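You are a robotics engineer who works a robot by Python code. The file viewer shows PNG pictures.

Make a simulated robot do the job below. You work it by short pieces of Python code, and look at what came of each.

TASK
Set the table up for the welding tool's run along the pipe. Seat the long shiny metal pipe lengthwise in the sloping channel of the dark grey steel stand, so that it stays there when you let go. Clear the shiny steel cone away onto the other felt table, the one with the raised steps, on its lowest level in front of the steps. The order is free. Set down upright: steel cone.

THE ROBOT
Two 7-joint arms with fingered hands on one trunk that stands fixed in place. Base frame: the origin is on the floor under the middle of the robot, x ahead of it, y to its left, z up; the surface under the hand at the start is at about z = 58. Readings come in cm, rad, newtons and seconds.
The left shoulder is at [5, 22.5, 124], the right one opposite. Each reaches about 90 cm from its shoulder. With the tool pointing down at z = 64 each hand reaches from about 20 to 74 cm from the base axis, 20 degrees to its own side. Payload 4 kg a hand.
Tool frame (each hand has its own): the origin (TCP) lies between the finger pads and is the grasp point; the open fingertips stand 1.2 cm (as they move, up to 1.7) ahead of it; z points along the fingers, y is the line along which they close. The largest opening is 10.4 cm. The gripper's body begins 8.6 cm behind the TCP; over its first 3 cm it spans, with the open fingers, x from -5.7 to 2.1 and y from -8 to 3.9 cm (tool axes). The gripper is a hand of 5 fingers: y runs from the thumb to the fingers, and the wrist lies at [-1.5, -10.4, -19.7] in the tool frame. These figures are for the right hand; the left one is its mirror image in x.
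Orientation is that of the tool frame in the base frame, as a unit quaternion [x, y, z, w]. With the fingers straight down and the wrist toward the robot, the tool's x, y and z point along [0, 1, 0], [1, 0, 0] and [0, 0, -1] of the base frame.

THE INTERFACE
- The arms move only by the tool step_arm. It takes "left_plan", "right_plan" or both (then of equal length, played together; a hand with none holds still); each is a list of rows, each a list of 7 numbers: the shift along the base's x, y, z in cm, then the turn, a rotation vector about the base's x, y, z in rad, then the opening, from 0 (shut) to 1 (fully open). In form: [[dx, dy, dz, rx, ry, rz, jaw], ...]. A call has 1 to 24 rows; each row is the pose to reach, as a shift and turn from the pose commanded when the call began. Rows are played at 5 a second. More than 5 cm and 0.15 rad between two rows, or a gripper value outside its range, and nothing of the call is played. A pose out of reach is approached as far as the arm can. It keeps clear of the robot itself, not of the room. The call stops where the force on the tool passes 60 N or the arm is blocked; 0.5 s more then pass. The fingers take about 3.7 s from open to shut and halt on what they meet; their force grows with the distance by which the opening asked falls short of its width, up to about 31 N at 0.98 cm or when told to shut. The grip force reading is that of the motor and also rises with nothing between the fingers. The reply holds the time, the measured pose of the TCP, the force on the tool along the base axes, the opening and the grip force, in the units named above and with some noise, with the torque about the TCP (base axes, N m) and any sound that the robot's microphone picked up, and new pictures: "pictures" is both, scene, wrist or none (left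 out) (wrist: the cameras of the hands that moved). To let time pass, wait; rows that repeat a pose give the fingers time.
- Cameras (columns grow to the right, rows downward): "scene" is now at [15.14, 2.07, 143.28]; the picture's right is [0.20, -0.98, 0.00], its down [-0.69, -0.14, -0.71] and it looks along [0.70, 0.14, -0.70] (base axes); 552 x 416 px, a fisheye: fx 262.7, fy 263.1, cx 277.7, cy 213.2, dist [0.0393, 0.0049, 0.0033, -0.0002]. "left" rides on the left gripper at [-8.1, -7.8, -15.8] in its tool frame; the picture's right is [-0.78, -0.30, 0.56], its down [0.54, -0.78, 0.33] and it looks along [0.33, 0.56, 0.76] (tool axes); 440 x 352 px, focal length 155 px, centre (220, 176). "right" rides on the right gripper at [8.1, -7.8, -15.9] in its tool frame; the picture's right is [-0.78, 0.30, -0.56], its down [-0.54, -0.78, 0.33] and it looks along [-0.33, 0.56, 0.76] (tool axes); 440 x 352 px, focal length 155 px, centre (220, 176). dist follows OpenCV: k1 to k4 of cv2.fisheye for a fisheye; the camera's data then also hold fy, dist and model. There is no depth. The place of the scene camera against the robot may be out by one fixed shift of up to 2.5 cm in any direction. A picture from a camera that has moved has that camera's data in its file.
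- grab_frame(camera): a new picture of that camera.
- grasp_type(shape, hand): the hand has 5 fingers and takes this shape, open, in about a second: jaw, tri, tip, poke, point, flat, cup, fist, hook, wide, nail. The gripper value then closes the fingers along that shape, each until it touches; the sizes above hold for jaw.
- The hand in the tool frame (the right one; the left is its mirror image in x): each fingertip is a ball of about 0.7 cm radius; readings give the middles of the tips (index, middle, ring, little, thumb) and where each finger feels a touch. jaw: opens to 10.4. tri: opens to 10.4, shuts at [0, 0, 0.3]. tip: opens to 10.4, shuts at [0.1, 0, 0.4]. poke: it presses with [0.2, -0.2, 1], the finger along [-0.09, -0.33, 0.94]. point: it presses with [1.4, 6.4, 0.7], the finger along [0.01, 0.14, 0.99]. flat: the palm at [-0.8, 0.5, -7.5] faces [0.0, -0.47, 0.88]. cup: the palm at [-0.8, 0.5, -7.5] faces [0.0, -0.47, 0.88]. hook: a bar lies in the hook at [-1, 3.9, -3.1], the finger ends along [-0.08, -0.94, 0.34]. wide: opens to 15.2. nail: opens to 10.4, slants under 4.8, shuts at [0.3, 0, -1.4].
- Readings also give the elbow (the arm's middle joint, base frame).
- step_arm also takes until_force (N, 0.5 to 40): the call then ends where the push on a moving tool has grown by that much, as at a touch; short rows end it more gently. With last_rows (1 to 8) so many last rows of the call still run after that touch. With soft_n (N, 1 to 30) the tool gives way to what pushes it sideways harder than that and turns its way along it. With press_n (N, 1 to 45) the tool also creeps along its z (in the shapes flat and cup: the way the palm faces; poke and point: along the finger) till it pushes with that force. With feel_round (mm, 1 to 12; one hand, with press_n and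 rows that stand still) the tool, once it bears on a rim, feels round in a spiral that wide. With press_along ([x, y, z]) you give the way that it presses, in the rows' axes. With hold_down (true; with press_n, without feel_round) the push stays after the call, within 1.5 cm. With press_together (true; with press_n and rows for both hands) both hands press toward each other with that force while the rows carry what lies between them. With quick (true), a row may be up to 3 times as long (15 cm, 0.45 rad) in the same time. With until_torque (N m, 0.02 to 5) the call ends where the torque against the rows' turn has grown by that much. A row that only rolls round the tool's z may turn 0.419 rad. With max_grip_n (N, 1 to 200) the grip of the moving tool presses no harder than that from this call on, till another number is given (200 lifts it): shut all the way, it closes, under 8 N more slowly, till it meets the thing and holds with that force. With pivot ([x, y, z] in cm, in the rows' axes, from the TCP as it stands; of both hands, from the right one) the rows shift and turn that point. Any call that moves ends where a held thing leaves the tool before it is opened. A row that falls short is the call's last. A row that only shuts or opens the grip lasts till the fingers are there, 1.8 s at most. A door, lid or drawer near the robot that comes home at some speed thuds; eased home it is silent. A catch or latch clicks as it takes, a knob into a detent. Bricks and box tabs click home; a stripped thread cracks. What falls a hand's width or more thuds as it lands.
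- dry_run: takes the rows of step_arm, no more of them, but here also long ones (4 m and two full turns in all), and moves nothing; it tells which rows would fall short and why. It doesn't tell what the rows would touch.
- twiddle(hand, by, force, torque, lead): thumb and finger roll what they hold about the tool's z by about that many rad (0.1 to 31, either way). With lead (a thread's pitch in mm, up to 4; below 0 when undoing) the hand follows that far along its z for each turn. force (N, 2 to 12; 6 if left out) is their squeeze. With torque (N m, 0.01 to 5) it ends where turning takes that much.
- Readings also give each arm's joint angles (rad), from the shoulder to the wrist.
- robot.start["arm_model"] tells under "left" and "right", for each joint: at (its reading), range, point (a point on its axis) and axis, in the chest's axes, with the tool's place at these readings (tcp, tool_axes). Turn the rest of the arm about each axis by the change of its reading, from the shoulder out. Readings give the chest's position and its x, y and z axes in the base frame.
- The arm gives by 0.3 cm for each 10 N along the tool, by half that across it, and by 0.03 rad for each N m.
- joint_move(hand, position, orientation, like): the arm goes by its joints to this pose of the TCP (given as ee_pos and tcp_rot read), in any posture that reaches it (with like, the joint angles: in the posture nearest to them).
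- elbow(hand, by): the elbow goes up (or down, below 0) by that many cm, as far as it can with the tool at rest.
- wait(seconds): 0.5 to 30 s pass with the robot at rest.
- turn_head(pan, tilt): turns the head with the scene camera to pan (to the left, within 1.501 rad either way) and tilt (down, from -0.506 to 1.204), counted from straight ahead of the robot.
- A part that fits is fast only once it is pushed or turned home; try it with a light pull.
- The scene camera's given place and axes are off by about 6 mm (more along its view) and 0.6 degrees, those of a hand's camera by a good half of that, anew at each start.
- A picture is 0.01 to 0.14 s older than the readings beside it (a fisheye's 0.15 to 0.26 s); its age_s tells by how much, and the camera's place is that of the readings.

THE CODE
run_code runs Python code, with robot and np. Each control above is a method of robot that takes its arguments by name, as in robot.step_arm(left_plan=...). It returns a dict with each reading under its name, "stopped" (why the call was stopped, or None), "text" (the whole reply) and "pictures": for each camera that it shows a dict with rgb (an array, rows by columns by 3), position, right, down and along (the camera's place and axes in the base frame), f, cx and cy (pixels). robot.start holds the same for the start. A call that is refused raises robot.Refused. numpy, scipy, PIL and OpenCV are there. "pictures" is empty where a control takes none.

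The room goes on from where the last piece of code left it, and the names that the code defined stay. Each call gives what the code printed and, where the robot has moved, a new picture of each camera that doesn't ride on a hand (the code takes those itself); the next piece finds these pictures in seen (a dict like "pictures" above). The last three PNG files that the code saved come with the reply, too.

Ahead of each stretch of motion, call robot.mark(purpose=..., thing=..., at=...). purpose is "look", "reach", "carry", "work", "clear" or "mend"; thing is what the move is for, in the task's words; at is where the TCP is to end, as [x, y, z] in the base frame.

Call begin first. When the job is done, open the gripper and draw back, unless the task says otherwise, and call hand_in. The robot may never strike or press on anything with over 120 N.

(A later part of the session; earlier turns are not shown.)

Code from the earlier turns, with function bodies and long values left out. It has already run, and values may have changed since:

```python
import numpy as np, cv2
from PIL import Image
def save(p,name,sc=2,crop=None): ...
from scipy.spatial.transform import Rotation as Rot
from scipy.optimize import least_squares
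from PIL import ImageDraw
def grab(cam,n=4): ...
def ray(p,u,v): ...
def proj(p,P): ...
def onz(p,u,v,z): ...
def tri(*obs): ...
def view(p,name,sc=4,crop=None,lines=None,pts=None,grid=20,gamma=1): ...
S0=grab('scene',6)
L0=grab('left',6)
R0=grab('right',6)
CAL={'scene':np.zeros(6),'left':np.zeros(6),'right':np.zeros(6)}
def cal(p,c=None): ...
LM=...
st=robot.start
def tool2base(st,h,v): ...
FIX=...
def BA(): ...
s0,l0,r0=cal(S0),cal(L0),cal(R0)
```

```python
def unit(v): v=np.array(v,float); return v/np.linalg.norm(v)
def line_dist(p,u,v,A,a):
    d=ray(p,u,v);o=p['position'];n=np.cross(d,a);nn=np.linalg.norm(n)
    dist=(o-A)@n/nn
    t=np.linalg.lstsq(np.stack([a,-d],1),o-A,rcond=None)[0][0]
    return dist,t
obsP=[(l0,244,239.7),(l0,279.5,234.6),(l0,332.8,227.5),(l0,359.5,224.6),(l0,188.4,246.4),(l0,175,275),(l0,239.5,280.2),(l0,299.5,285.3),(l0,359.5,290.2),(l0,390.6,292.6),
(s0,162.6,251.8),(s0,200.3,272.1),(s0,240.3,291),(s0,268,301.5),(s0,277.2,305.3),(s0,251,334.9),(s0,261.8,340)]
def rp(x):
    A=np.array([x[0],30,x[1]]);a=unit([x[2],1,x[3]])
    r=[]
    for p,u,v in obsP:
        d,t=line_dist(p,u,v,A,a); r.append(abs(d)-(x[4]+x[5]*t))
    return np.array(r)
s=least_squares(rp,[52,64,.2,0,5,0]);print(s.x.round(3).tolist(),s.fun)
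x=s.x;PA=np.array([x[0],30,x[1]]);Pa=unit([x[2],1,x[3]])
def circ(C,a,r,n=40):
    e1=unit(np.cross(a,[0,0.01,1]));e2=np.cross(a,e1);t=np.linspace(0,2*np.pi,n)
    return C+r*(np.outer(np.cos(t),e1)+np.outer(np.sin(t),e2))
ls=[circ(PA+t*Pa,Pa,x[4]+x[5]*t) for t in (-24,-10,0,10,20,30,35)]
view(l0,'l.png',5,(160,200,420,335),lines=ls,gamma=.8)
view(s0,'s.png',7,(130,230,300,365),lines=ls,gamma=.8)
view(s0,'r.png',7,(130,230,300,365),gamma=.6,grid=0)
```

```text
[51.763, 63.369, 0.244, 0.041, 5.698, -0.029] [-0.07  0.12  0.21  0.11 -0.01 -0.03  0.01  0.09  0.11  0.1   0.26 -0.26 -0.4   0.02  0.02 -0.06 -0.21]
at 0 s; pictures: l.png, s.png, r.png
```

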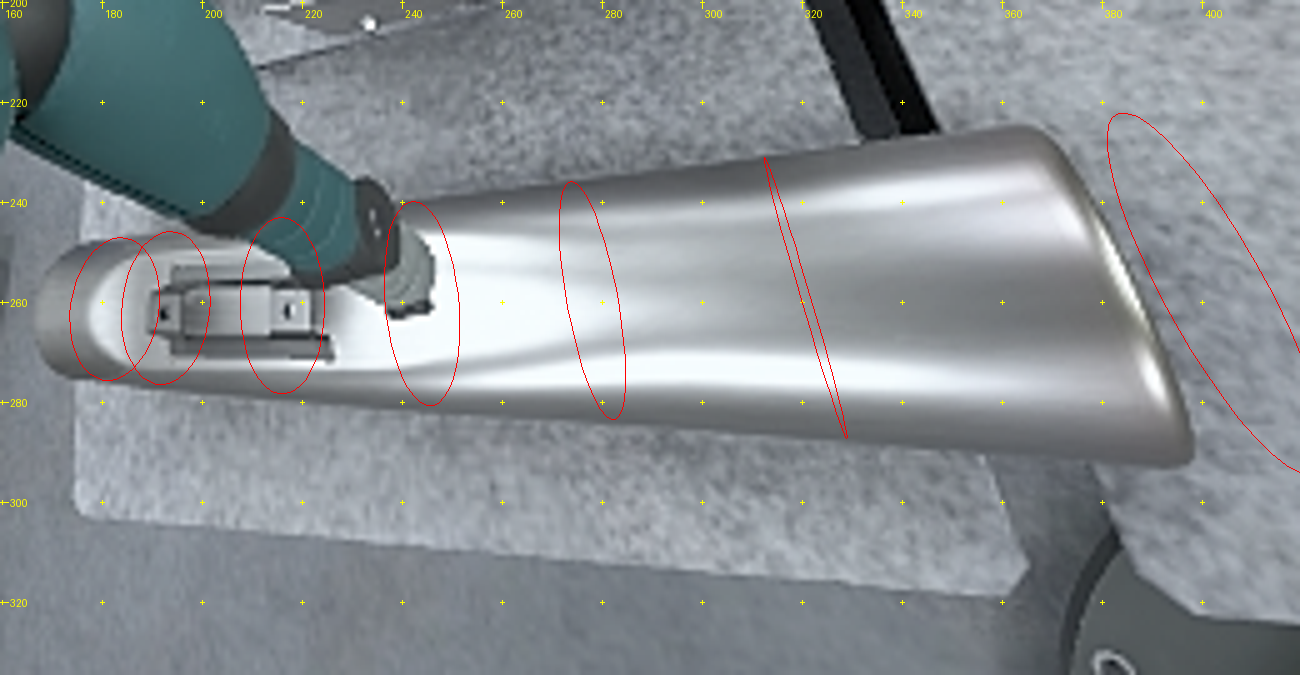

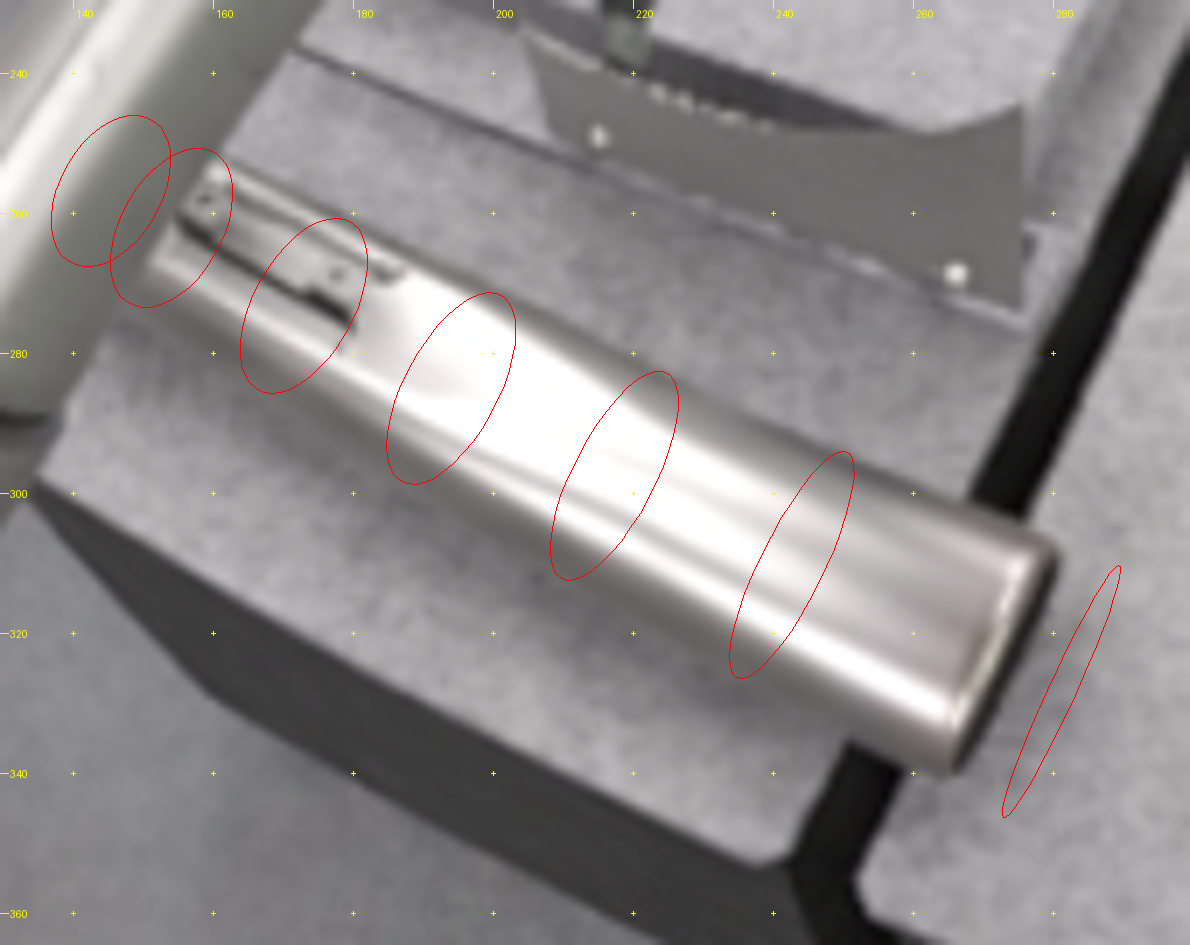

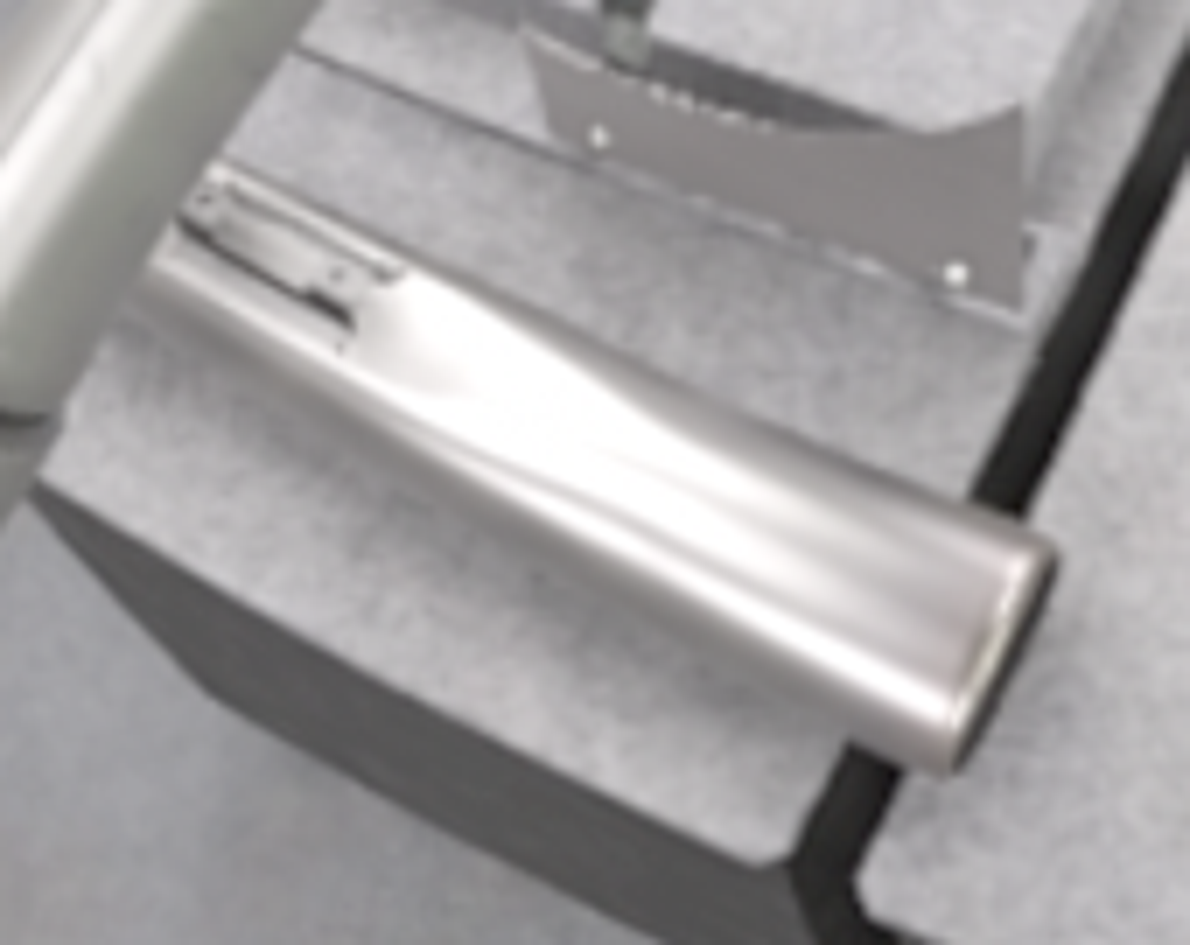

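```python
for n,a,b in [('lt1',(237.2,353),(360.6,318.4)),('lt2',(242.6,351.5),(365.5,312.4)),('lt3',(134.9,298.4),(175.5,302.4)),('rt1',(251.5,355.3),(386.6,314)),('rt2',(253.7,360.3),(399,322.2)),('hole2',(158.8,258),(192.2,262.2)),('brk',(180,276.5),(226,271)),('plateTL',(204,233),(212,201)),('pend1',(280.5,308.5),(368,226)),('pend2',(266,339.5),(398,290))]:
    print(n,tri((s0,*a),(l0,*b)))
print(tri((s0,275.5,276),(r0,58,149.5)))
print(tri((l0,290,95),(r0,176,109.5)))
print(tri((l0,368,226),(r0,7,207),(s0,280.5,308.5)))
view(r0,'r.png',10,(150,235,250,350),gamma=.8,grid=10)
view(s0,'s.png',14,(365,285,440,365),gamma=1,grid=10)
view(l0,'l.png',7,(340,40,440,200),gamma=.8,grid=10)
```

```text
lt1 (array([36.2, 19.4, 57.4]), [[-0.3, 0.0], [0.4, -0.3]])
lt2 (array([37.1, 17.8, 57.5]), [[-0.4, 0.0], [0.5, -0.3]])
lt3 (array([45.8, 62.7, 65.9]), [[-5.2, -12.1], [13.5, 6.9]])
rt1 (array([36.4, 14.5, 57.9]), [[-0.0, 0.0], [0.0, -0.0]])
rt2 (array([35. , 13.4, 57.8]), [[0.1, 0.0], [-0.1, 0.0]])
hole2 (array([57.4, 53.5, 71.2]), [[-0.0, -0.1], [0.1, 0.1]])
brk (array([52.5, 42.4, 71.1]), [[0.0, -0.0], [-0.0, 0.1]])
plateTL (array([73.5, 42.2, 69.7]), [[0.1, -0.0], [-0.0, 0.1]])
pend1 (array([52.4,  8.2, 63.6]), [[0.1, -0.0], [-0.1, 0.2]])
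pend2 (array([41.1, 10.6, 63.3]), [[-0.2, 0.1], [0.3, -0.3]])
(array([66.8, 12.8, 59.2]), [[0.5, 0.8], [-0.3, -1.4]])
(array([105.2,   0.6,  57.8]), [[-0.1, -0.1], [-0.1, 0.1]])
(array([52.4,  8. , 63. ]), [[0.3, 0.1], [-0.6, -2.1], [0.6, 0.8]])
at 0 s; pictures: r.png, s.png, l.png
```

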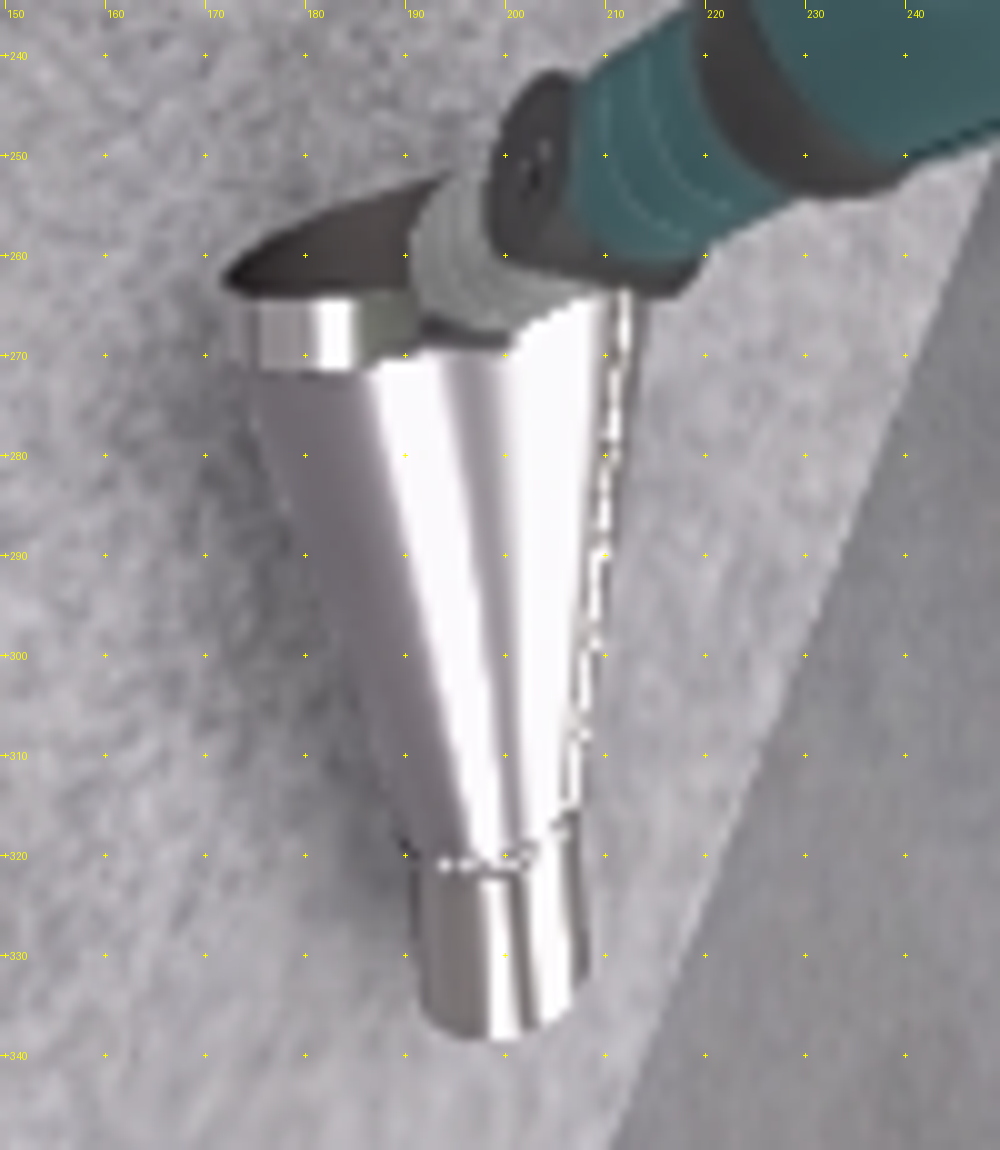

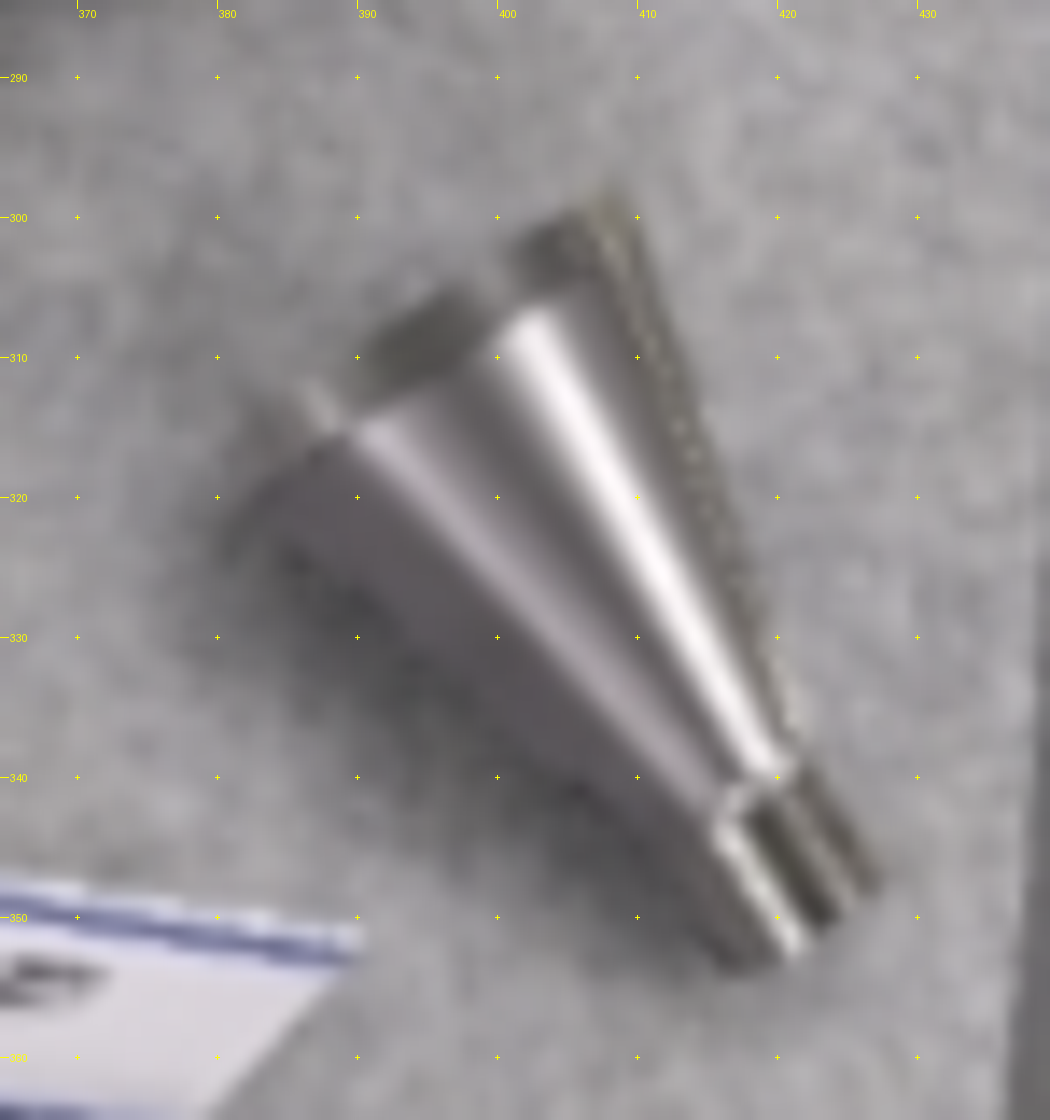

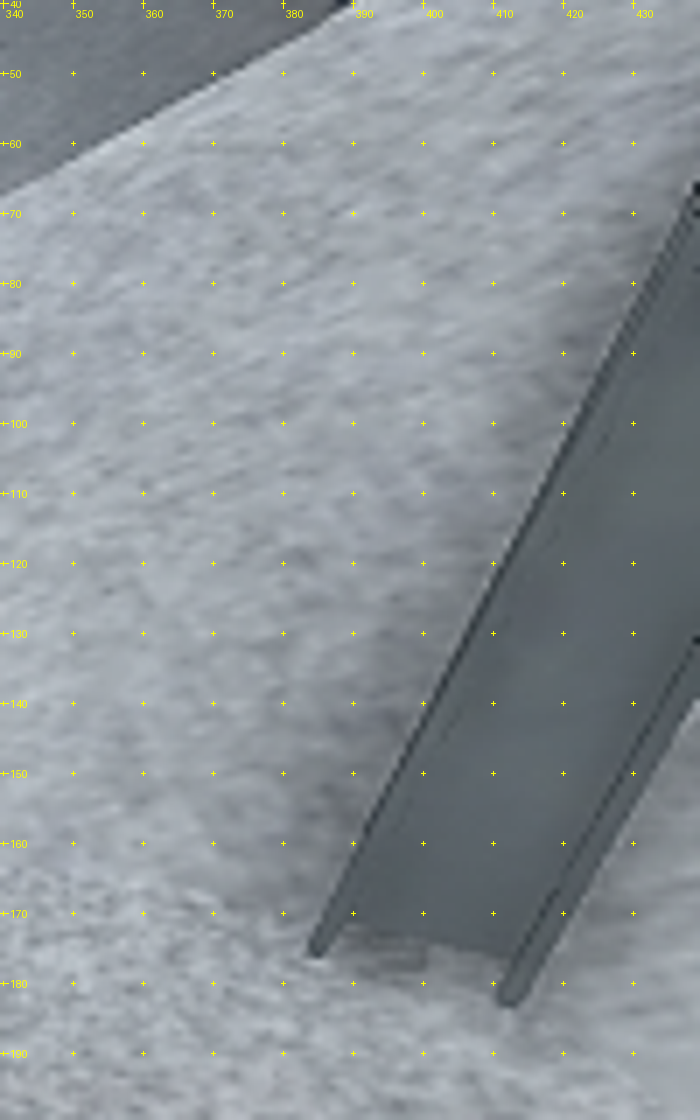

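```python
ZT=57.8
far=[(r0,100.5,197.5),(r0,160,191.3),(r0,230,184.2),(l0,384.5,176),(l0,400,142.3),(l0,420,102),(l0,438,66.5),(s0,314,294.5),(s0,340,278.7),(s0,380,253.3),(s0,400,240.7)]
def fitline(obs,A0,a0):
    def f(x):
        A=np.array([x[0],A0[1],x[1]]);a=unit([x[2],-1,x[3]])
        return [line_dist(p,u,v,A,a)[0] for p,u,v in obs]
    s=least_squares(f,[A0[0],A0[2],a0[0],a0[2]]);x=s.x
    return np.array([x[0],A0[1],x[1]]),unit([x[2],-1,x[3]]),s.fun
A,a,r=fitline(far,[61.5,-2.1,60],[.7,-1,.3]);print(A,a,r,np.degrees(np.arcsin(a[2])),np.degrees(np.arctan2(a[1],a[0])))
print([round(line_dist(p,u,v,A,a)[1],1) for p,u,v in far])
B=np.array([57.9,-4.8,59.95])
ls=[np.array([A+t*a for t in np.linspace(0,50,11)]),np.array([B+t*a for t in np.linspace(0,50,11)])]
print('foot',onz(s0,408,259,ZT),onz(s0,333,301,ZT))
# cone
def conemodel(x):
    C=x[:3];ax=np.array([np.cos(x[4])*np.cos(x[3]),np.cos(x[4])*np.sin(x[3]),np.sin(x[4])])
    R,r,h1,h2,h3=x[5:10]
    return C,ax,[circ(C+h*ax,ax,rr,200) for h,rr in ((0,R),(h1,R),(h2,r),(h3,r))]
cobs=[(0,r0,[(172,262.5),(178,264.3),(188,264),(180,256.5),(190,253)]),(1,r0,[(178,271.5),(184,271.7),(190,270.7)]),(2,r0,[(194,321),(200,321),(205,318)]),(3,r0,[(193,336),(198,338.4),(203,337.3),(207.5,333)]),
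(0,s0,[(386.5,311.5),(395,305.6),(404,300),(408,297.6)]),(1,s0,[(383.5,319),(390,314.6),(396,311),(402.5,306.5)]),(2,s0,[(416,342.5),(419,340),(421.5,338.5)]),(3,s0,[(417,354.3),(422,352.5),(427,348.5)])]
sil=[(r0,214.3,266),(r0,211.5,290),(r0,208,314),(r0,175,275),(r0,180,290),(r0,186.5,310),(r0,190.5,325),(r0,208.3,330),(s0,410.3,302),(s0,415.5,316),(s0,420,330),(s0,426,345),(s0,414,352),(s0,385,325),(s0,405,341)]
def rc(x):
    C,ax,cs=conemodel(x);r=[]
    for i,p,uv in cobs:
        q=proj(p,cs[i])
        for w in uv:
            d=q[1:]-q[:-1];t=np.clip(((w-q[:-1])*d).sum(1)/(d*d).sum(1),0,1);r.append(np.linalg.norm(q[:-1]+t[:,None]*d-w,axis=1).min())
    for p,u,v in sil:
        d,t=line_dist(p,u,v,C,ax); r.append((abs(d)-np.interp(t,[0,x[7],x[8],x[9]],[x[5],x[5],x[6],x[6]]))*2.5)
    r.append((cs[1][:,2].min()-ZT)*3);r.append((cs[3][:,2].min()-ZT)*3)
    return np.array(r)
c0=onz(s0,394,310,63);c1=onz(s0,422,351,60);print(c0,c1)
s=least_squares(rc,[*c0,np.arctan2(*(c1-c0)[[1,0]]),-.17,5.5,2,2,16,20],loss='soft_l1');print(s.x,s.fun)
CX=s.x;CC,Cax,cs=conemodel(CX);print(CC,Cax,CC+CX[9]*Cax)
view(s0,'s.png',7,(290,215,450,375),gamma=.8,lines=ls+cs,pts=np.vstack(ls))
view(r0,'r.png',5.5,(80,160,280,352),gamma=.8,lines=ls+cs,pts=np.vstack(ls))
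print('sign',onz(s0,317,355.5,ZT),onz(s0,378,366.5,ZT),tri((s0,321.5,340),(r0,10,319)),onz(r0,60,273,ZT),onz(r0,145,309,ZT),onz(r0,128,342,ZT),onz(r0,35,304,ZT))
```

```text
[61.75 -2.1  59.78] [ 0.61 -0.77  0.17] [ 0.09  0.1   0.18  0.07 -0.1  -0.08 -0.    0.02 -0.12 -0.2   0.04] 9.707043147827621 -51.55003246993846
[np.float64(-0.2), np.float64(14.0), np.float64(38.0), np.float64(-0.2), np.float64(8.6), np.float64(18.7), np.float64(27.2), np.float64(0.0), np.float64(11.3), np.float64(30.6), np.float64(41.4)]
foot [ 85.45 -40.89  57.8 ] [61.32 -9.42 57.8 ]
[ 57.99 -30.6   63.  ] [ 44.77 -41.78  60.  ]
[ 58.89 -30.56  63.38  -2.49  -0.12   5.73   2.08   1.42  15.87  18.04] [ 0.35  0.71  0.93  0.9   0.59  0.35  0.15  0.39  1.17  4.08  0.36  0.93  0.57  0.08  0.22  0.1   0.02  0.35  0.32  0.02  0.25  0.36  0.27  3.27  3.71  3.8
  0.57  0.67  0.42  0.42  0.54  0.17 -0.05 -0.15 -0.19  0.27  0.31 -0.08  0.02 -0.32 -0.37  1.53  1.95  0.41 -0.84  4.08]
[ 58.89 -30.56  63.38] [-0.79 -0.6  -0.12] [ 44.6  -41.37  61.22]
sign [40.42 -6.15 57.8 ] [ 39.06 -26.65  57.8 ] (array([41.6, -5.8, 70.4]), [[0.6, 0.3], [-1.2, -1.0]]) [45.52 -6.09 57.8 ] [ 44.68 -26.39  57.8 ] [ 38.7  -26.27  57.8 ] [40.24 -6.25 57.8 ]
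at 0 s; pictures: s.png, r.png
```

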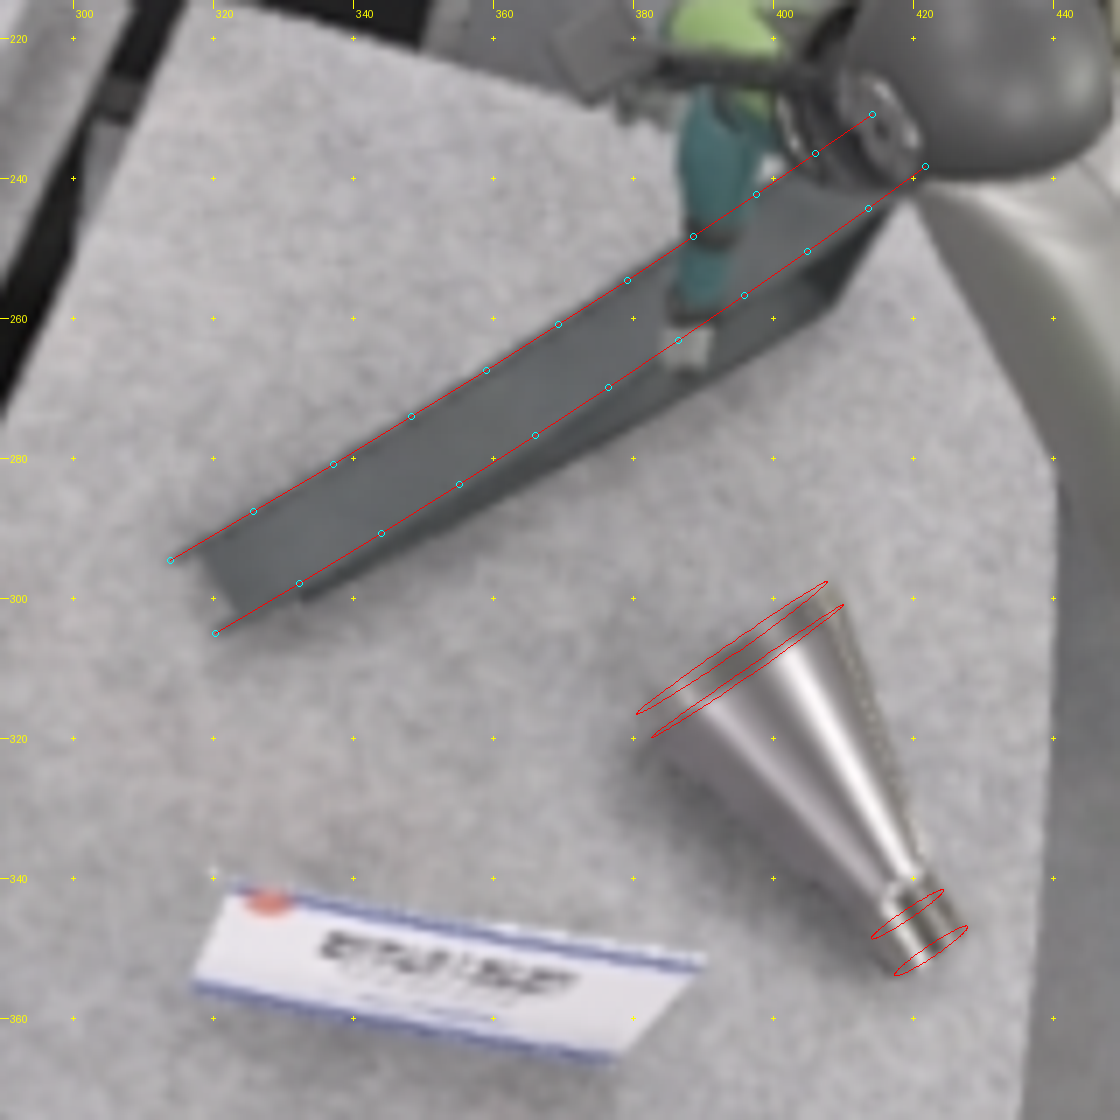

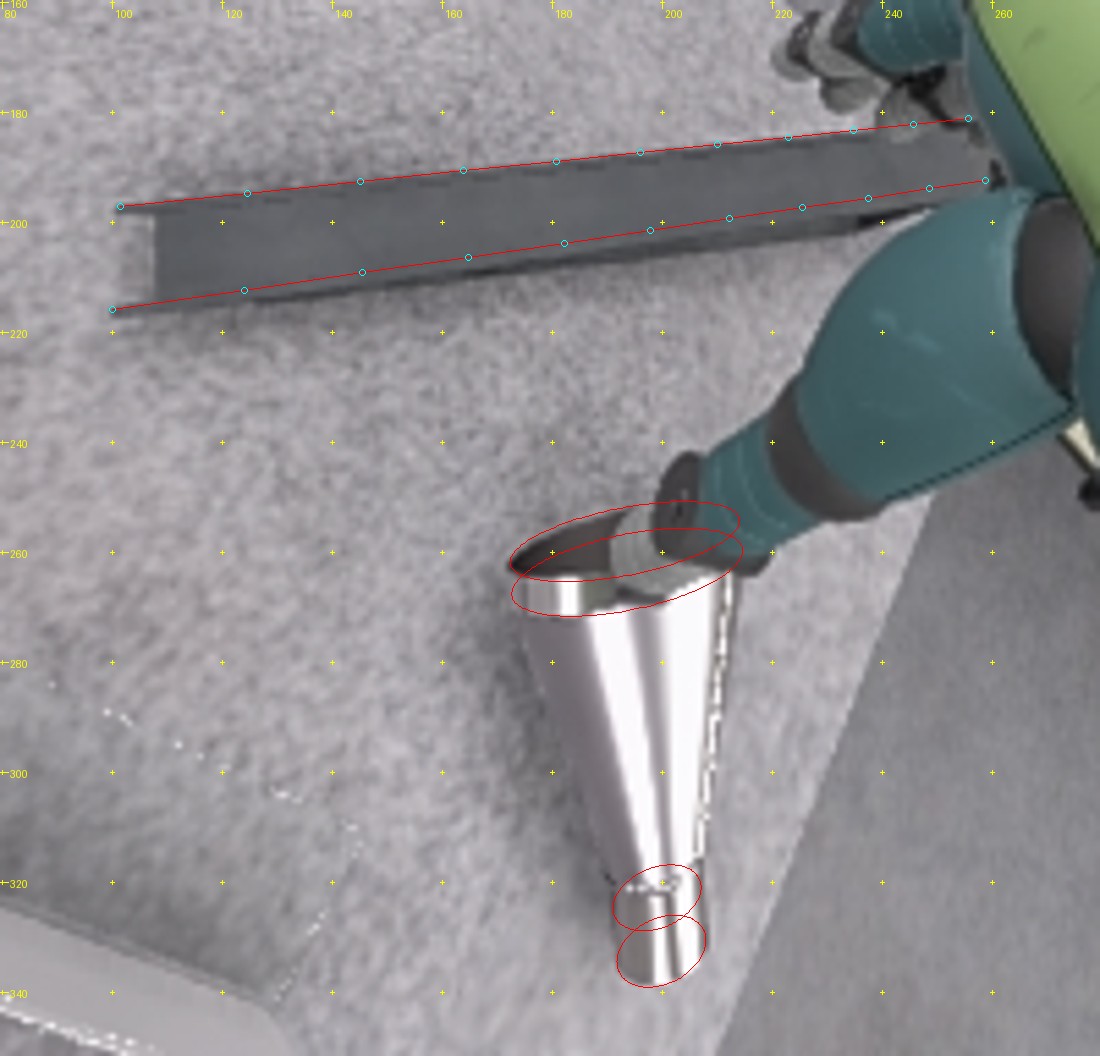

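```python
s=least_squares(rc,[58.7,-30.6,63.6,-2.49,-.2,5.7,2.05,1.6,14.5,18.2],loss='soft_l1');print(s.x,s.fun)
CX=s.x;CC,Cax,cs=conemodel(CX);print(CC,Cax,CC+CX[9]*Cax)
def rp2(x):
    r=list(rp(x)); r.append(3*(x[1]-x[4]-57.7)); r.append(60*(x[3]-x[5])); return r
s=least_squares(rp2,[52,64,.2,0,5,0]);print(s.x.round(3).tolist(),s.fun)
x=s.x;PA=np.array([x[0],30,x[1]]);Pa=unit([x[2],1,x[3]])
ls=[circ(PA+t*Pa,Pa,x[4]+x[5]*t) for t in (-21,-10,0,10,20,30,40)]
view(l0,'l.png',5,(160,200,420,335),lines=ls,gamma=.8)
view(s0,'s.png',7,(130,230,300,365),lines=ls,gamma=.8)
view(r0,'r.png',5.5,(0,160,240,352),gamma=.8,lines=ls+cs)
AM=robot.start['arm_model'];CH=np.array([0,0,124.])
def fk(h,q):
    m=AM[h];R=np.eye(3);t=np.zeros(3);pts=[]
    for i in range(7):
        p=np.array(m['point'][i]);pts.append(R@p+t+CH)
        Ri=Rot.from_rotvec(unit(m['axis'][i])*(q[i]-m['at'][i])).as_matrix()
        t=t+R@(p-Ri@p);R=R@Ri
    return R@np.array(m['tcp'])+t+CH,R@np.array(m['tool_axes']).T,np.array(pts)
for h in AM:
    q=np.array(AM[h]['at'])
    for e in (0.035,.2,.3,.4,.5,.6,.8,1.):
        q[3]=e;P=fk(h,q)[2];print(e,np.linalg.norm(P[5]-P[1]).round(2),end='; ')
    print()
import inspect
print([m for m in dir(robot) if not m.startswith('_')])
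```

```text
[ 59.02 -30.65  63.13  -2.49  -0.14   5.78   2.44   1.44  14.36  18.09] [ 0.52  0.56  0.94  1.5   1.28  0.46  0.15  0.45  0.27  0.44  0.33  1.41  0.13  0.29  0.02  0.3   0.31  0.11  0.21  0.12  0.04  0.13  0.11  0.2   0.54  0.12
  0.11  0.56  0.29  0.4   0.7   0.21  0.08  0.06  0.12 -0.56 -0.53 -0.16  0.09 -0.11 -1.06  0.46  1.85  0.36 -1.78  1.32]
[ 59.02 -30.65  63.13] [-0.79 -0.6  -0.14] [ 44.78 -41.55  60.66]
[51.696, 63.406, 0.247, -0.016, 5.73, -0.018] [-0.14  0.16  0.38  0.34 -0.33 -0.02 -0.06 -0.03 -0.04 -0.07  0.53 -0.16 -0.45 -0.11 -0.14  0.2   0.13 -0.07  0.14]
0.035 68.06; 0.2 68.06; 0.3 67.84; 0.4 67.44; 0.5 66.88; 0.6 66.15; 0.8 64.2; 1.0 61.6; 
0.035 68.06; 0.2 68.06; 0.3 67.84; 0.4 67.44; 0.5 66.88; 0.6 66.15; 0.8 64.2; 1.0 61.6; 
['Refused', 'start']
at 0 s; pictures: l.png, s.png, r.png
```

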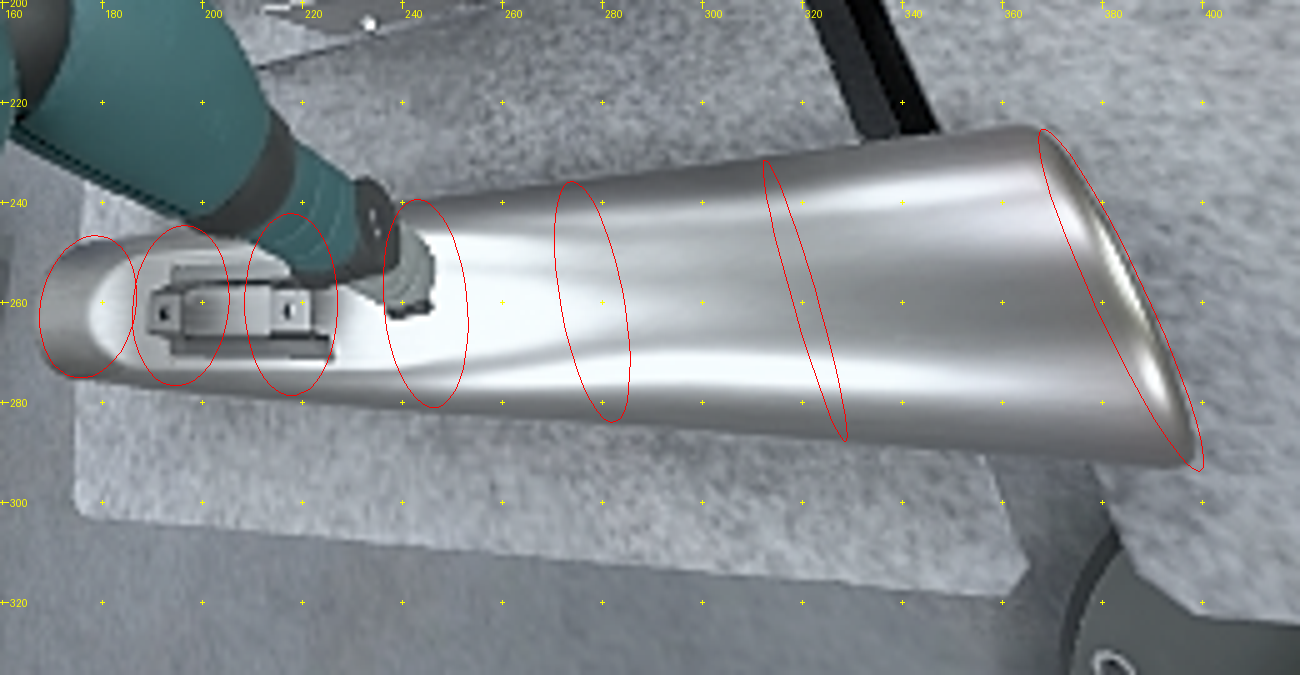

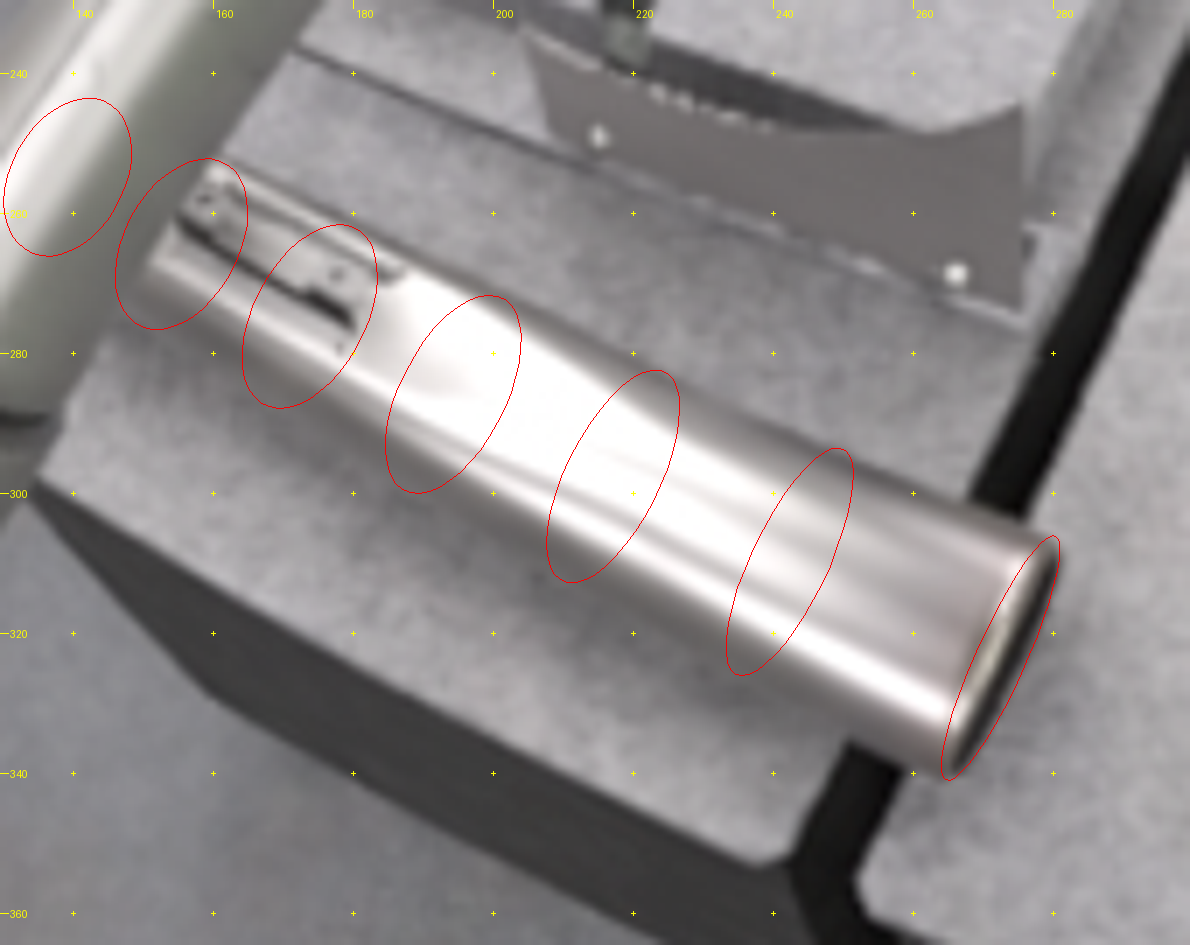

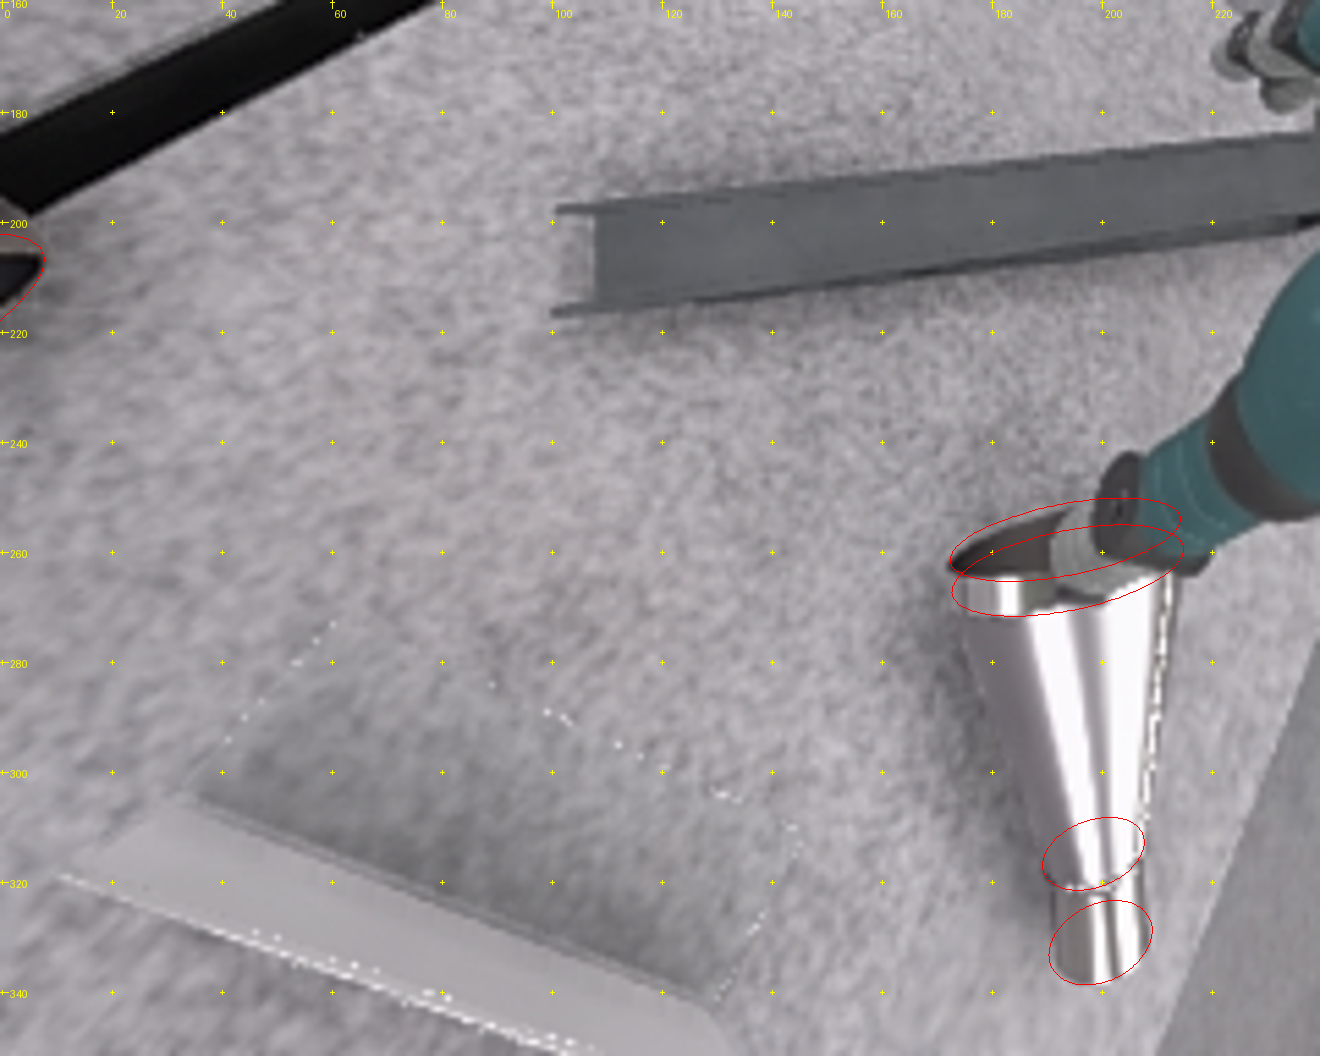

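```python
ST=dict(robot.start)
def pose(h,st=None):
    st=st or ST
    return np.array(st[h+'_ee_pos'],float),Rot.from_quat(st[h+'_tcp_rot'])
def row(h,P,R,j):
    P0,R0_=pose(h);return [*map(float,np.array(P)-P0),*map(float,(R*R0_.inv()).as_rotvec()),float(j)]
def wristd(h,P,R):
    sg=1 if h=='left' else -1
    return np.linalg.norm(P+R.apply([1.5*sg,-10.4,-19.7])-[5,22.5*sg,124])
def pipeR(xdir,roll=0,lean=0):
    # tool x along xdir; roll>0 tips the wrist toward -y (the robot), lean>0 toward +x
    x=unit(xdir);z=np.array([0,0,-1.]);z=unit(z-x*(z@x));y=np.cross(z,x)
    return Rot.from_matrix(np.stack([x,y,z],1))*Rot.from_rotvec([-np.radians(roll),0,0])*Rot.from_rotvec([0,-np.radians(lean),0])
SA=np.array([59.7,-3.45,59.9]);Sa=a.copy();Sn=unit([-Sa[1],Sa[0],0]);Su=np.cross(Sa,Sn);print(Sa,Sn,Su)
for t in (22,24,26):
  for roll,lean in ((0,10),(0,15),(10,10),(10,15),(13,22)):
    R=pipeR(-Sa,roll,lean);P=SA+t*Sa+5.2*Su+R.apply([0,0,.8])
    r=robot.dry_run(right_plan=[row('right',P-Sa*20+[0,0,3],R,1),row('right',P+[0,0,2],R,1),row('right',P,R,1)])
    print(t,roll,lean,P,wristd('right',P,R).round(1),r['text'][:260])
R=pipeR(Pa);P=PA+8.5*Pa-[0,0,1]
R2=pipeR([-.62,.78,-.11]);P2=np.array([59.1,-2.7,66])
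print(robot.dry_run(left_plan=[row('left',P,R,1),row('left',P+[0,0,11],R,1),row('left',P2+[0,0,8],R2,1),row('left',P2,R2,1)],right_plan=[[0,-15,0,0,0,0,1]]*4))
print(robot.dry_run(right_plan=[row('right',P,pipeR(Pa,0,-40),1)],left_plan=[[0,25,10,0,0,0,1]])['text'])
```

```text
[ 0.61 -0.77  0.17] [0.78 0.62 0.  ] [-0.1   0.13  0.99]
22 0 10 [ 72.81 -19.96  67.98] 67.4 every row is in reach
right fingertips at the last pose, as now bent (base frame): [[77.0, -16.0, 67.5], [78.1, -17.2, 68.0], [79.0, -18.3, 69.0], [79.4, -19.1, 71.2], [68.2, -23.7, 67.8]]
22 0 15 [ 72.85 -20.01  68.01] 66.9 every row is in reach
right fingertips at the last pose, as now bent (base frame): [[77.1, -16.1, 67.5], [78.2, -17.2, 68.1], [79.0, -18.3, 69.2], [79.2, -18.9, 71.6], [68.3, -23.8, 67.9]]
22 10 10 [ 72.91 -19.87  67.99] 66.8 every row is in reach
right fingertips at the last pose, as now bent (base frame): [[77.0, -15.8, 68.5], [78.1, -17.0, 69.0], [78.9, -18.2, 70.0], [78.9, -19.2, 72.2], [68.5, -23.7, 66.8]]
22 10 15 [ 72.95 -19.92  68.02] 66.3 every row is in reach
right fingertips at the last pose, as now bent (base frame): [[77.1, -15.9, 68.5], [78.1, -17.1, 69.2], [78.9, -18.2, 70.2], [78.8, -19.0, 72.5], [68.6, -23.7, 66.9]]
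22 13 22 [ 73.03 -19.97  68.07] 65.9 every row is in reach
right fingertips at the last pose, as now bent (base frame): [[77.2, -15.9, 68.8], [78.1, -17.1, 69.6], [78.7, -18.2, 70.8], [78.3, -18.9, 73.2], [68.7, -23.8, 66.6]]
24 0 10 [ 74.03 -21.5   68.32] 68.3 every row is in reach
right fingertips at the last pose, as now bent (base frame): [[78.3, -17.5, 67.9], [79.4, -18.7, 68.3], [80.3, -19.9, 69.3], [80.6, -20.6, 71.6], [69.4, -25.2, 68.2]]
24 0 15 [ 74.07 -21.55  68.35] 67.7 every row is in reach
right fingertips at the last pose, as now bent (base frame): [[78.3, -17.6, 67.9], [79.4, -18.8, 68.5], [80.2, -19.9, 69.5], [80.4, -20.4, 71.9], [69.5, -25.3, 68.2]]
24 10 10 [ 74.14 -21.41  68.33] 67.7 every row is in reach
right fingertips at the last pose, as now bent (base frame): [[78.2, -17.3, 68.9], [79.3, -18.5, 69.4], [80.1, -19.8, 70.3], [80.2, -20.7, 72.5], [69.7, -25.2, 67.2]]
24 10 15 [ 74.18 -21.47  68.36] 67.1 every row is in reach
right fingertips at the last pose, as now bent (base frame): [[78.3, -17.4, 68.9], [79.3, -18.6, 69.5], [80.1, -19.8, 70.6], [80.0, -20.6, 72.8], [69.8, -25.3, 67.2]]
24 13 22 [ 74.26 -21.51  68.41] 66.6 every row is in reach
right fingertips at the last pose, as now bent (base frame): [[78.4, -17.5, 69.2], [79.3, -18.7, 70.0], [79.9, -19.8, 71.2], [79.5, -20.4, 73.5], [70.0, -25.3, 67.0]]
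26 0 10 [ 75.26 -23.05  68.66] 69.2 right hand would fall short: row 3 (row 3: the arm is stretched; short by 1.9 cm and 0.0 rad; no clear posture reaches the last pose from here)
right fingertips at the last pose, as now bent (base frame): [[79.5, -19.1, 68.2], [80.6, -20.3, 68.7], [81.5, -21.4
26 0 15 [ 75.3  -23.1   68.68] 68.6 right hand would fall short: row 3 (row 3: the arm is stretched; short by 0.7 cm and 0.0 rad; no clear posture reaches the last pose from here)
right fingertips at the last pose, as now bent (base frame): [[79.6, -19.2, 68.2], [80.6, -20.3, 68.8], [81.5, -21.4
26 10 10 [ 75.36 -22.96  68.67] 68.6 right hand would fall short: row 3 (row 3: the arm is stretched; short by 0.6 cm and 0.0 rad; no clear posture reaches the last pose from here)
right fingertips at the last pose, as now bent (base frame): [[79.5, -18.9, 69.2], [80.5, -20.1, 69.7], [81.4, -21.3
26 10 15 [ 75.4  -23.01  68.69] 68.0 every row is in reach
right fingertips at the last pose, as now bent (base frame): [[79.5, -18.9, 69.2], [80.6, -20.2, 69.8], [81.3, -21.3, 70.9], [81.2, -22.1, 73.2], [71.0, -26.8, 67.5]]
26 13 22 [ 75.48 -23.06  68.75] 67.5 every row is in reach
right fingertips at the last pose, as now bent (base frame): [[79.6, -19.0, 69.5], [80.5, -20.2, 70.3], [81.1, -21.3, 71.5], [80.7, -22.0, 73.8], [71.2, -26.9, 67.3]]
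{'stopped': None, 'text': 'every row is in reach\nleft fingertips at the last pose, as now bent (base frame): [[64.1, 0.4, 65.8], [63.2, 1.8, 65.5], [62.2, 3.2, 65.7], [60.9, 4.4, 67.5], [54.6, -6.4, 65.8]]\nright fingertips at the last pose, as now bent (base frame): [[67.1, -31.7, 91.8], [67.3, -33.4, 91.7], [67.4, -35.1, 92.1], [67.3, -36.6, 94.0], [55.5, -33.0, 91.9]]', 'every row is in reach': '', 'left fingertips at the last pose, as now bent (base frame)': [[64.1, 0.4, 65.8], [63.2, 1.8, 65.5], [62.2, 3.2, 65.7], [60.9, 4.4, 67.5], [54.6, -6.4, 65.8]], 'right fingertips at the last pose, as now bent (base frame)': [[67.1, -31.7, 91.8], [67.3, -33.4, 91.7], [67.4, -35.1, 92.1], [67.3, -36.6, 94.0], [55.5, -33.0, 91.9]], 'pictures': {}}
right hand would fall short: row 1 (row 1: the arm would meet the robot's body; short by 17.1 cm and 0.209 rad; no clear posture reaches the last pose from here)
left fingertips at the last pose, as now bent (base frame): [[64.9, 49.2, 105.9], [64.9, 50.9, 105.8], [64.9, 52.6, 106.2], [64.5, 54.1, 108.1], [53.2, 49.1, 106.0]]
right fingertips at the last pose, as now bent (base frame): [[59.5, 37.5, 62.5], [59.3, 36.3, 61.3], [58.9, 34.7, 60.5], [58.2, 32.5, 61.1], [48.0, 39.8, 62.1]]
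at 0 s; pictures: scene
```

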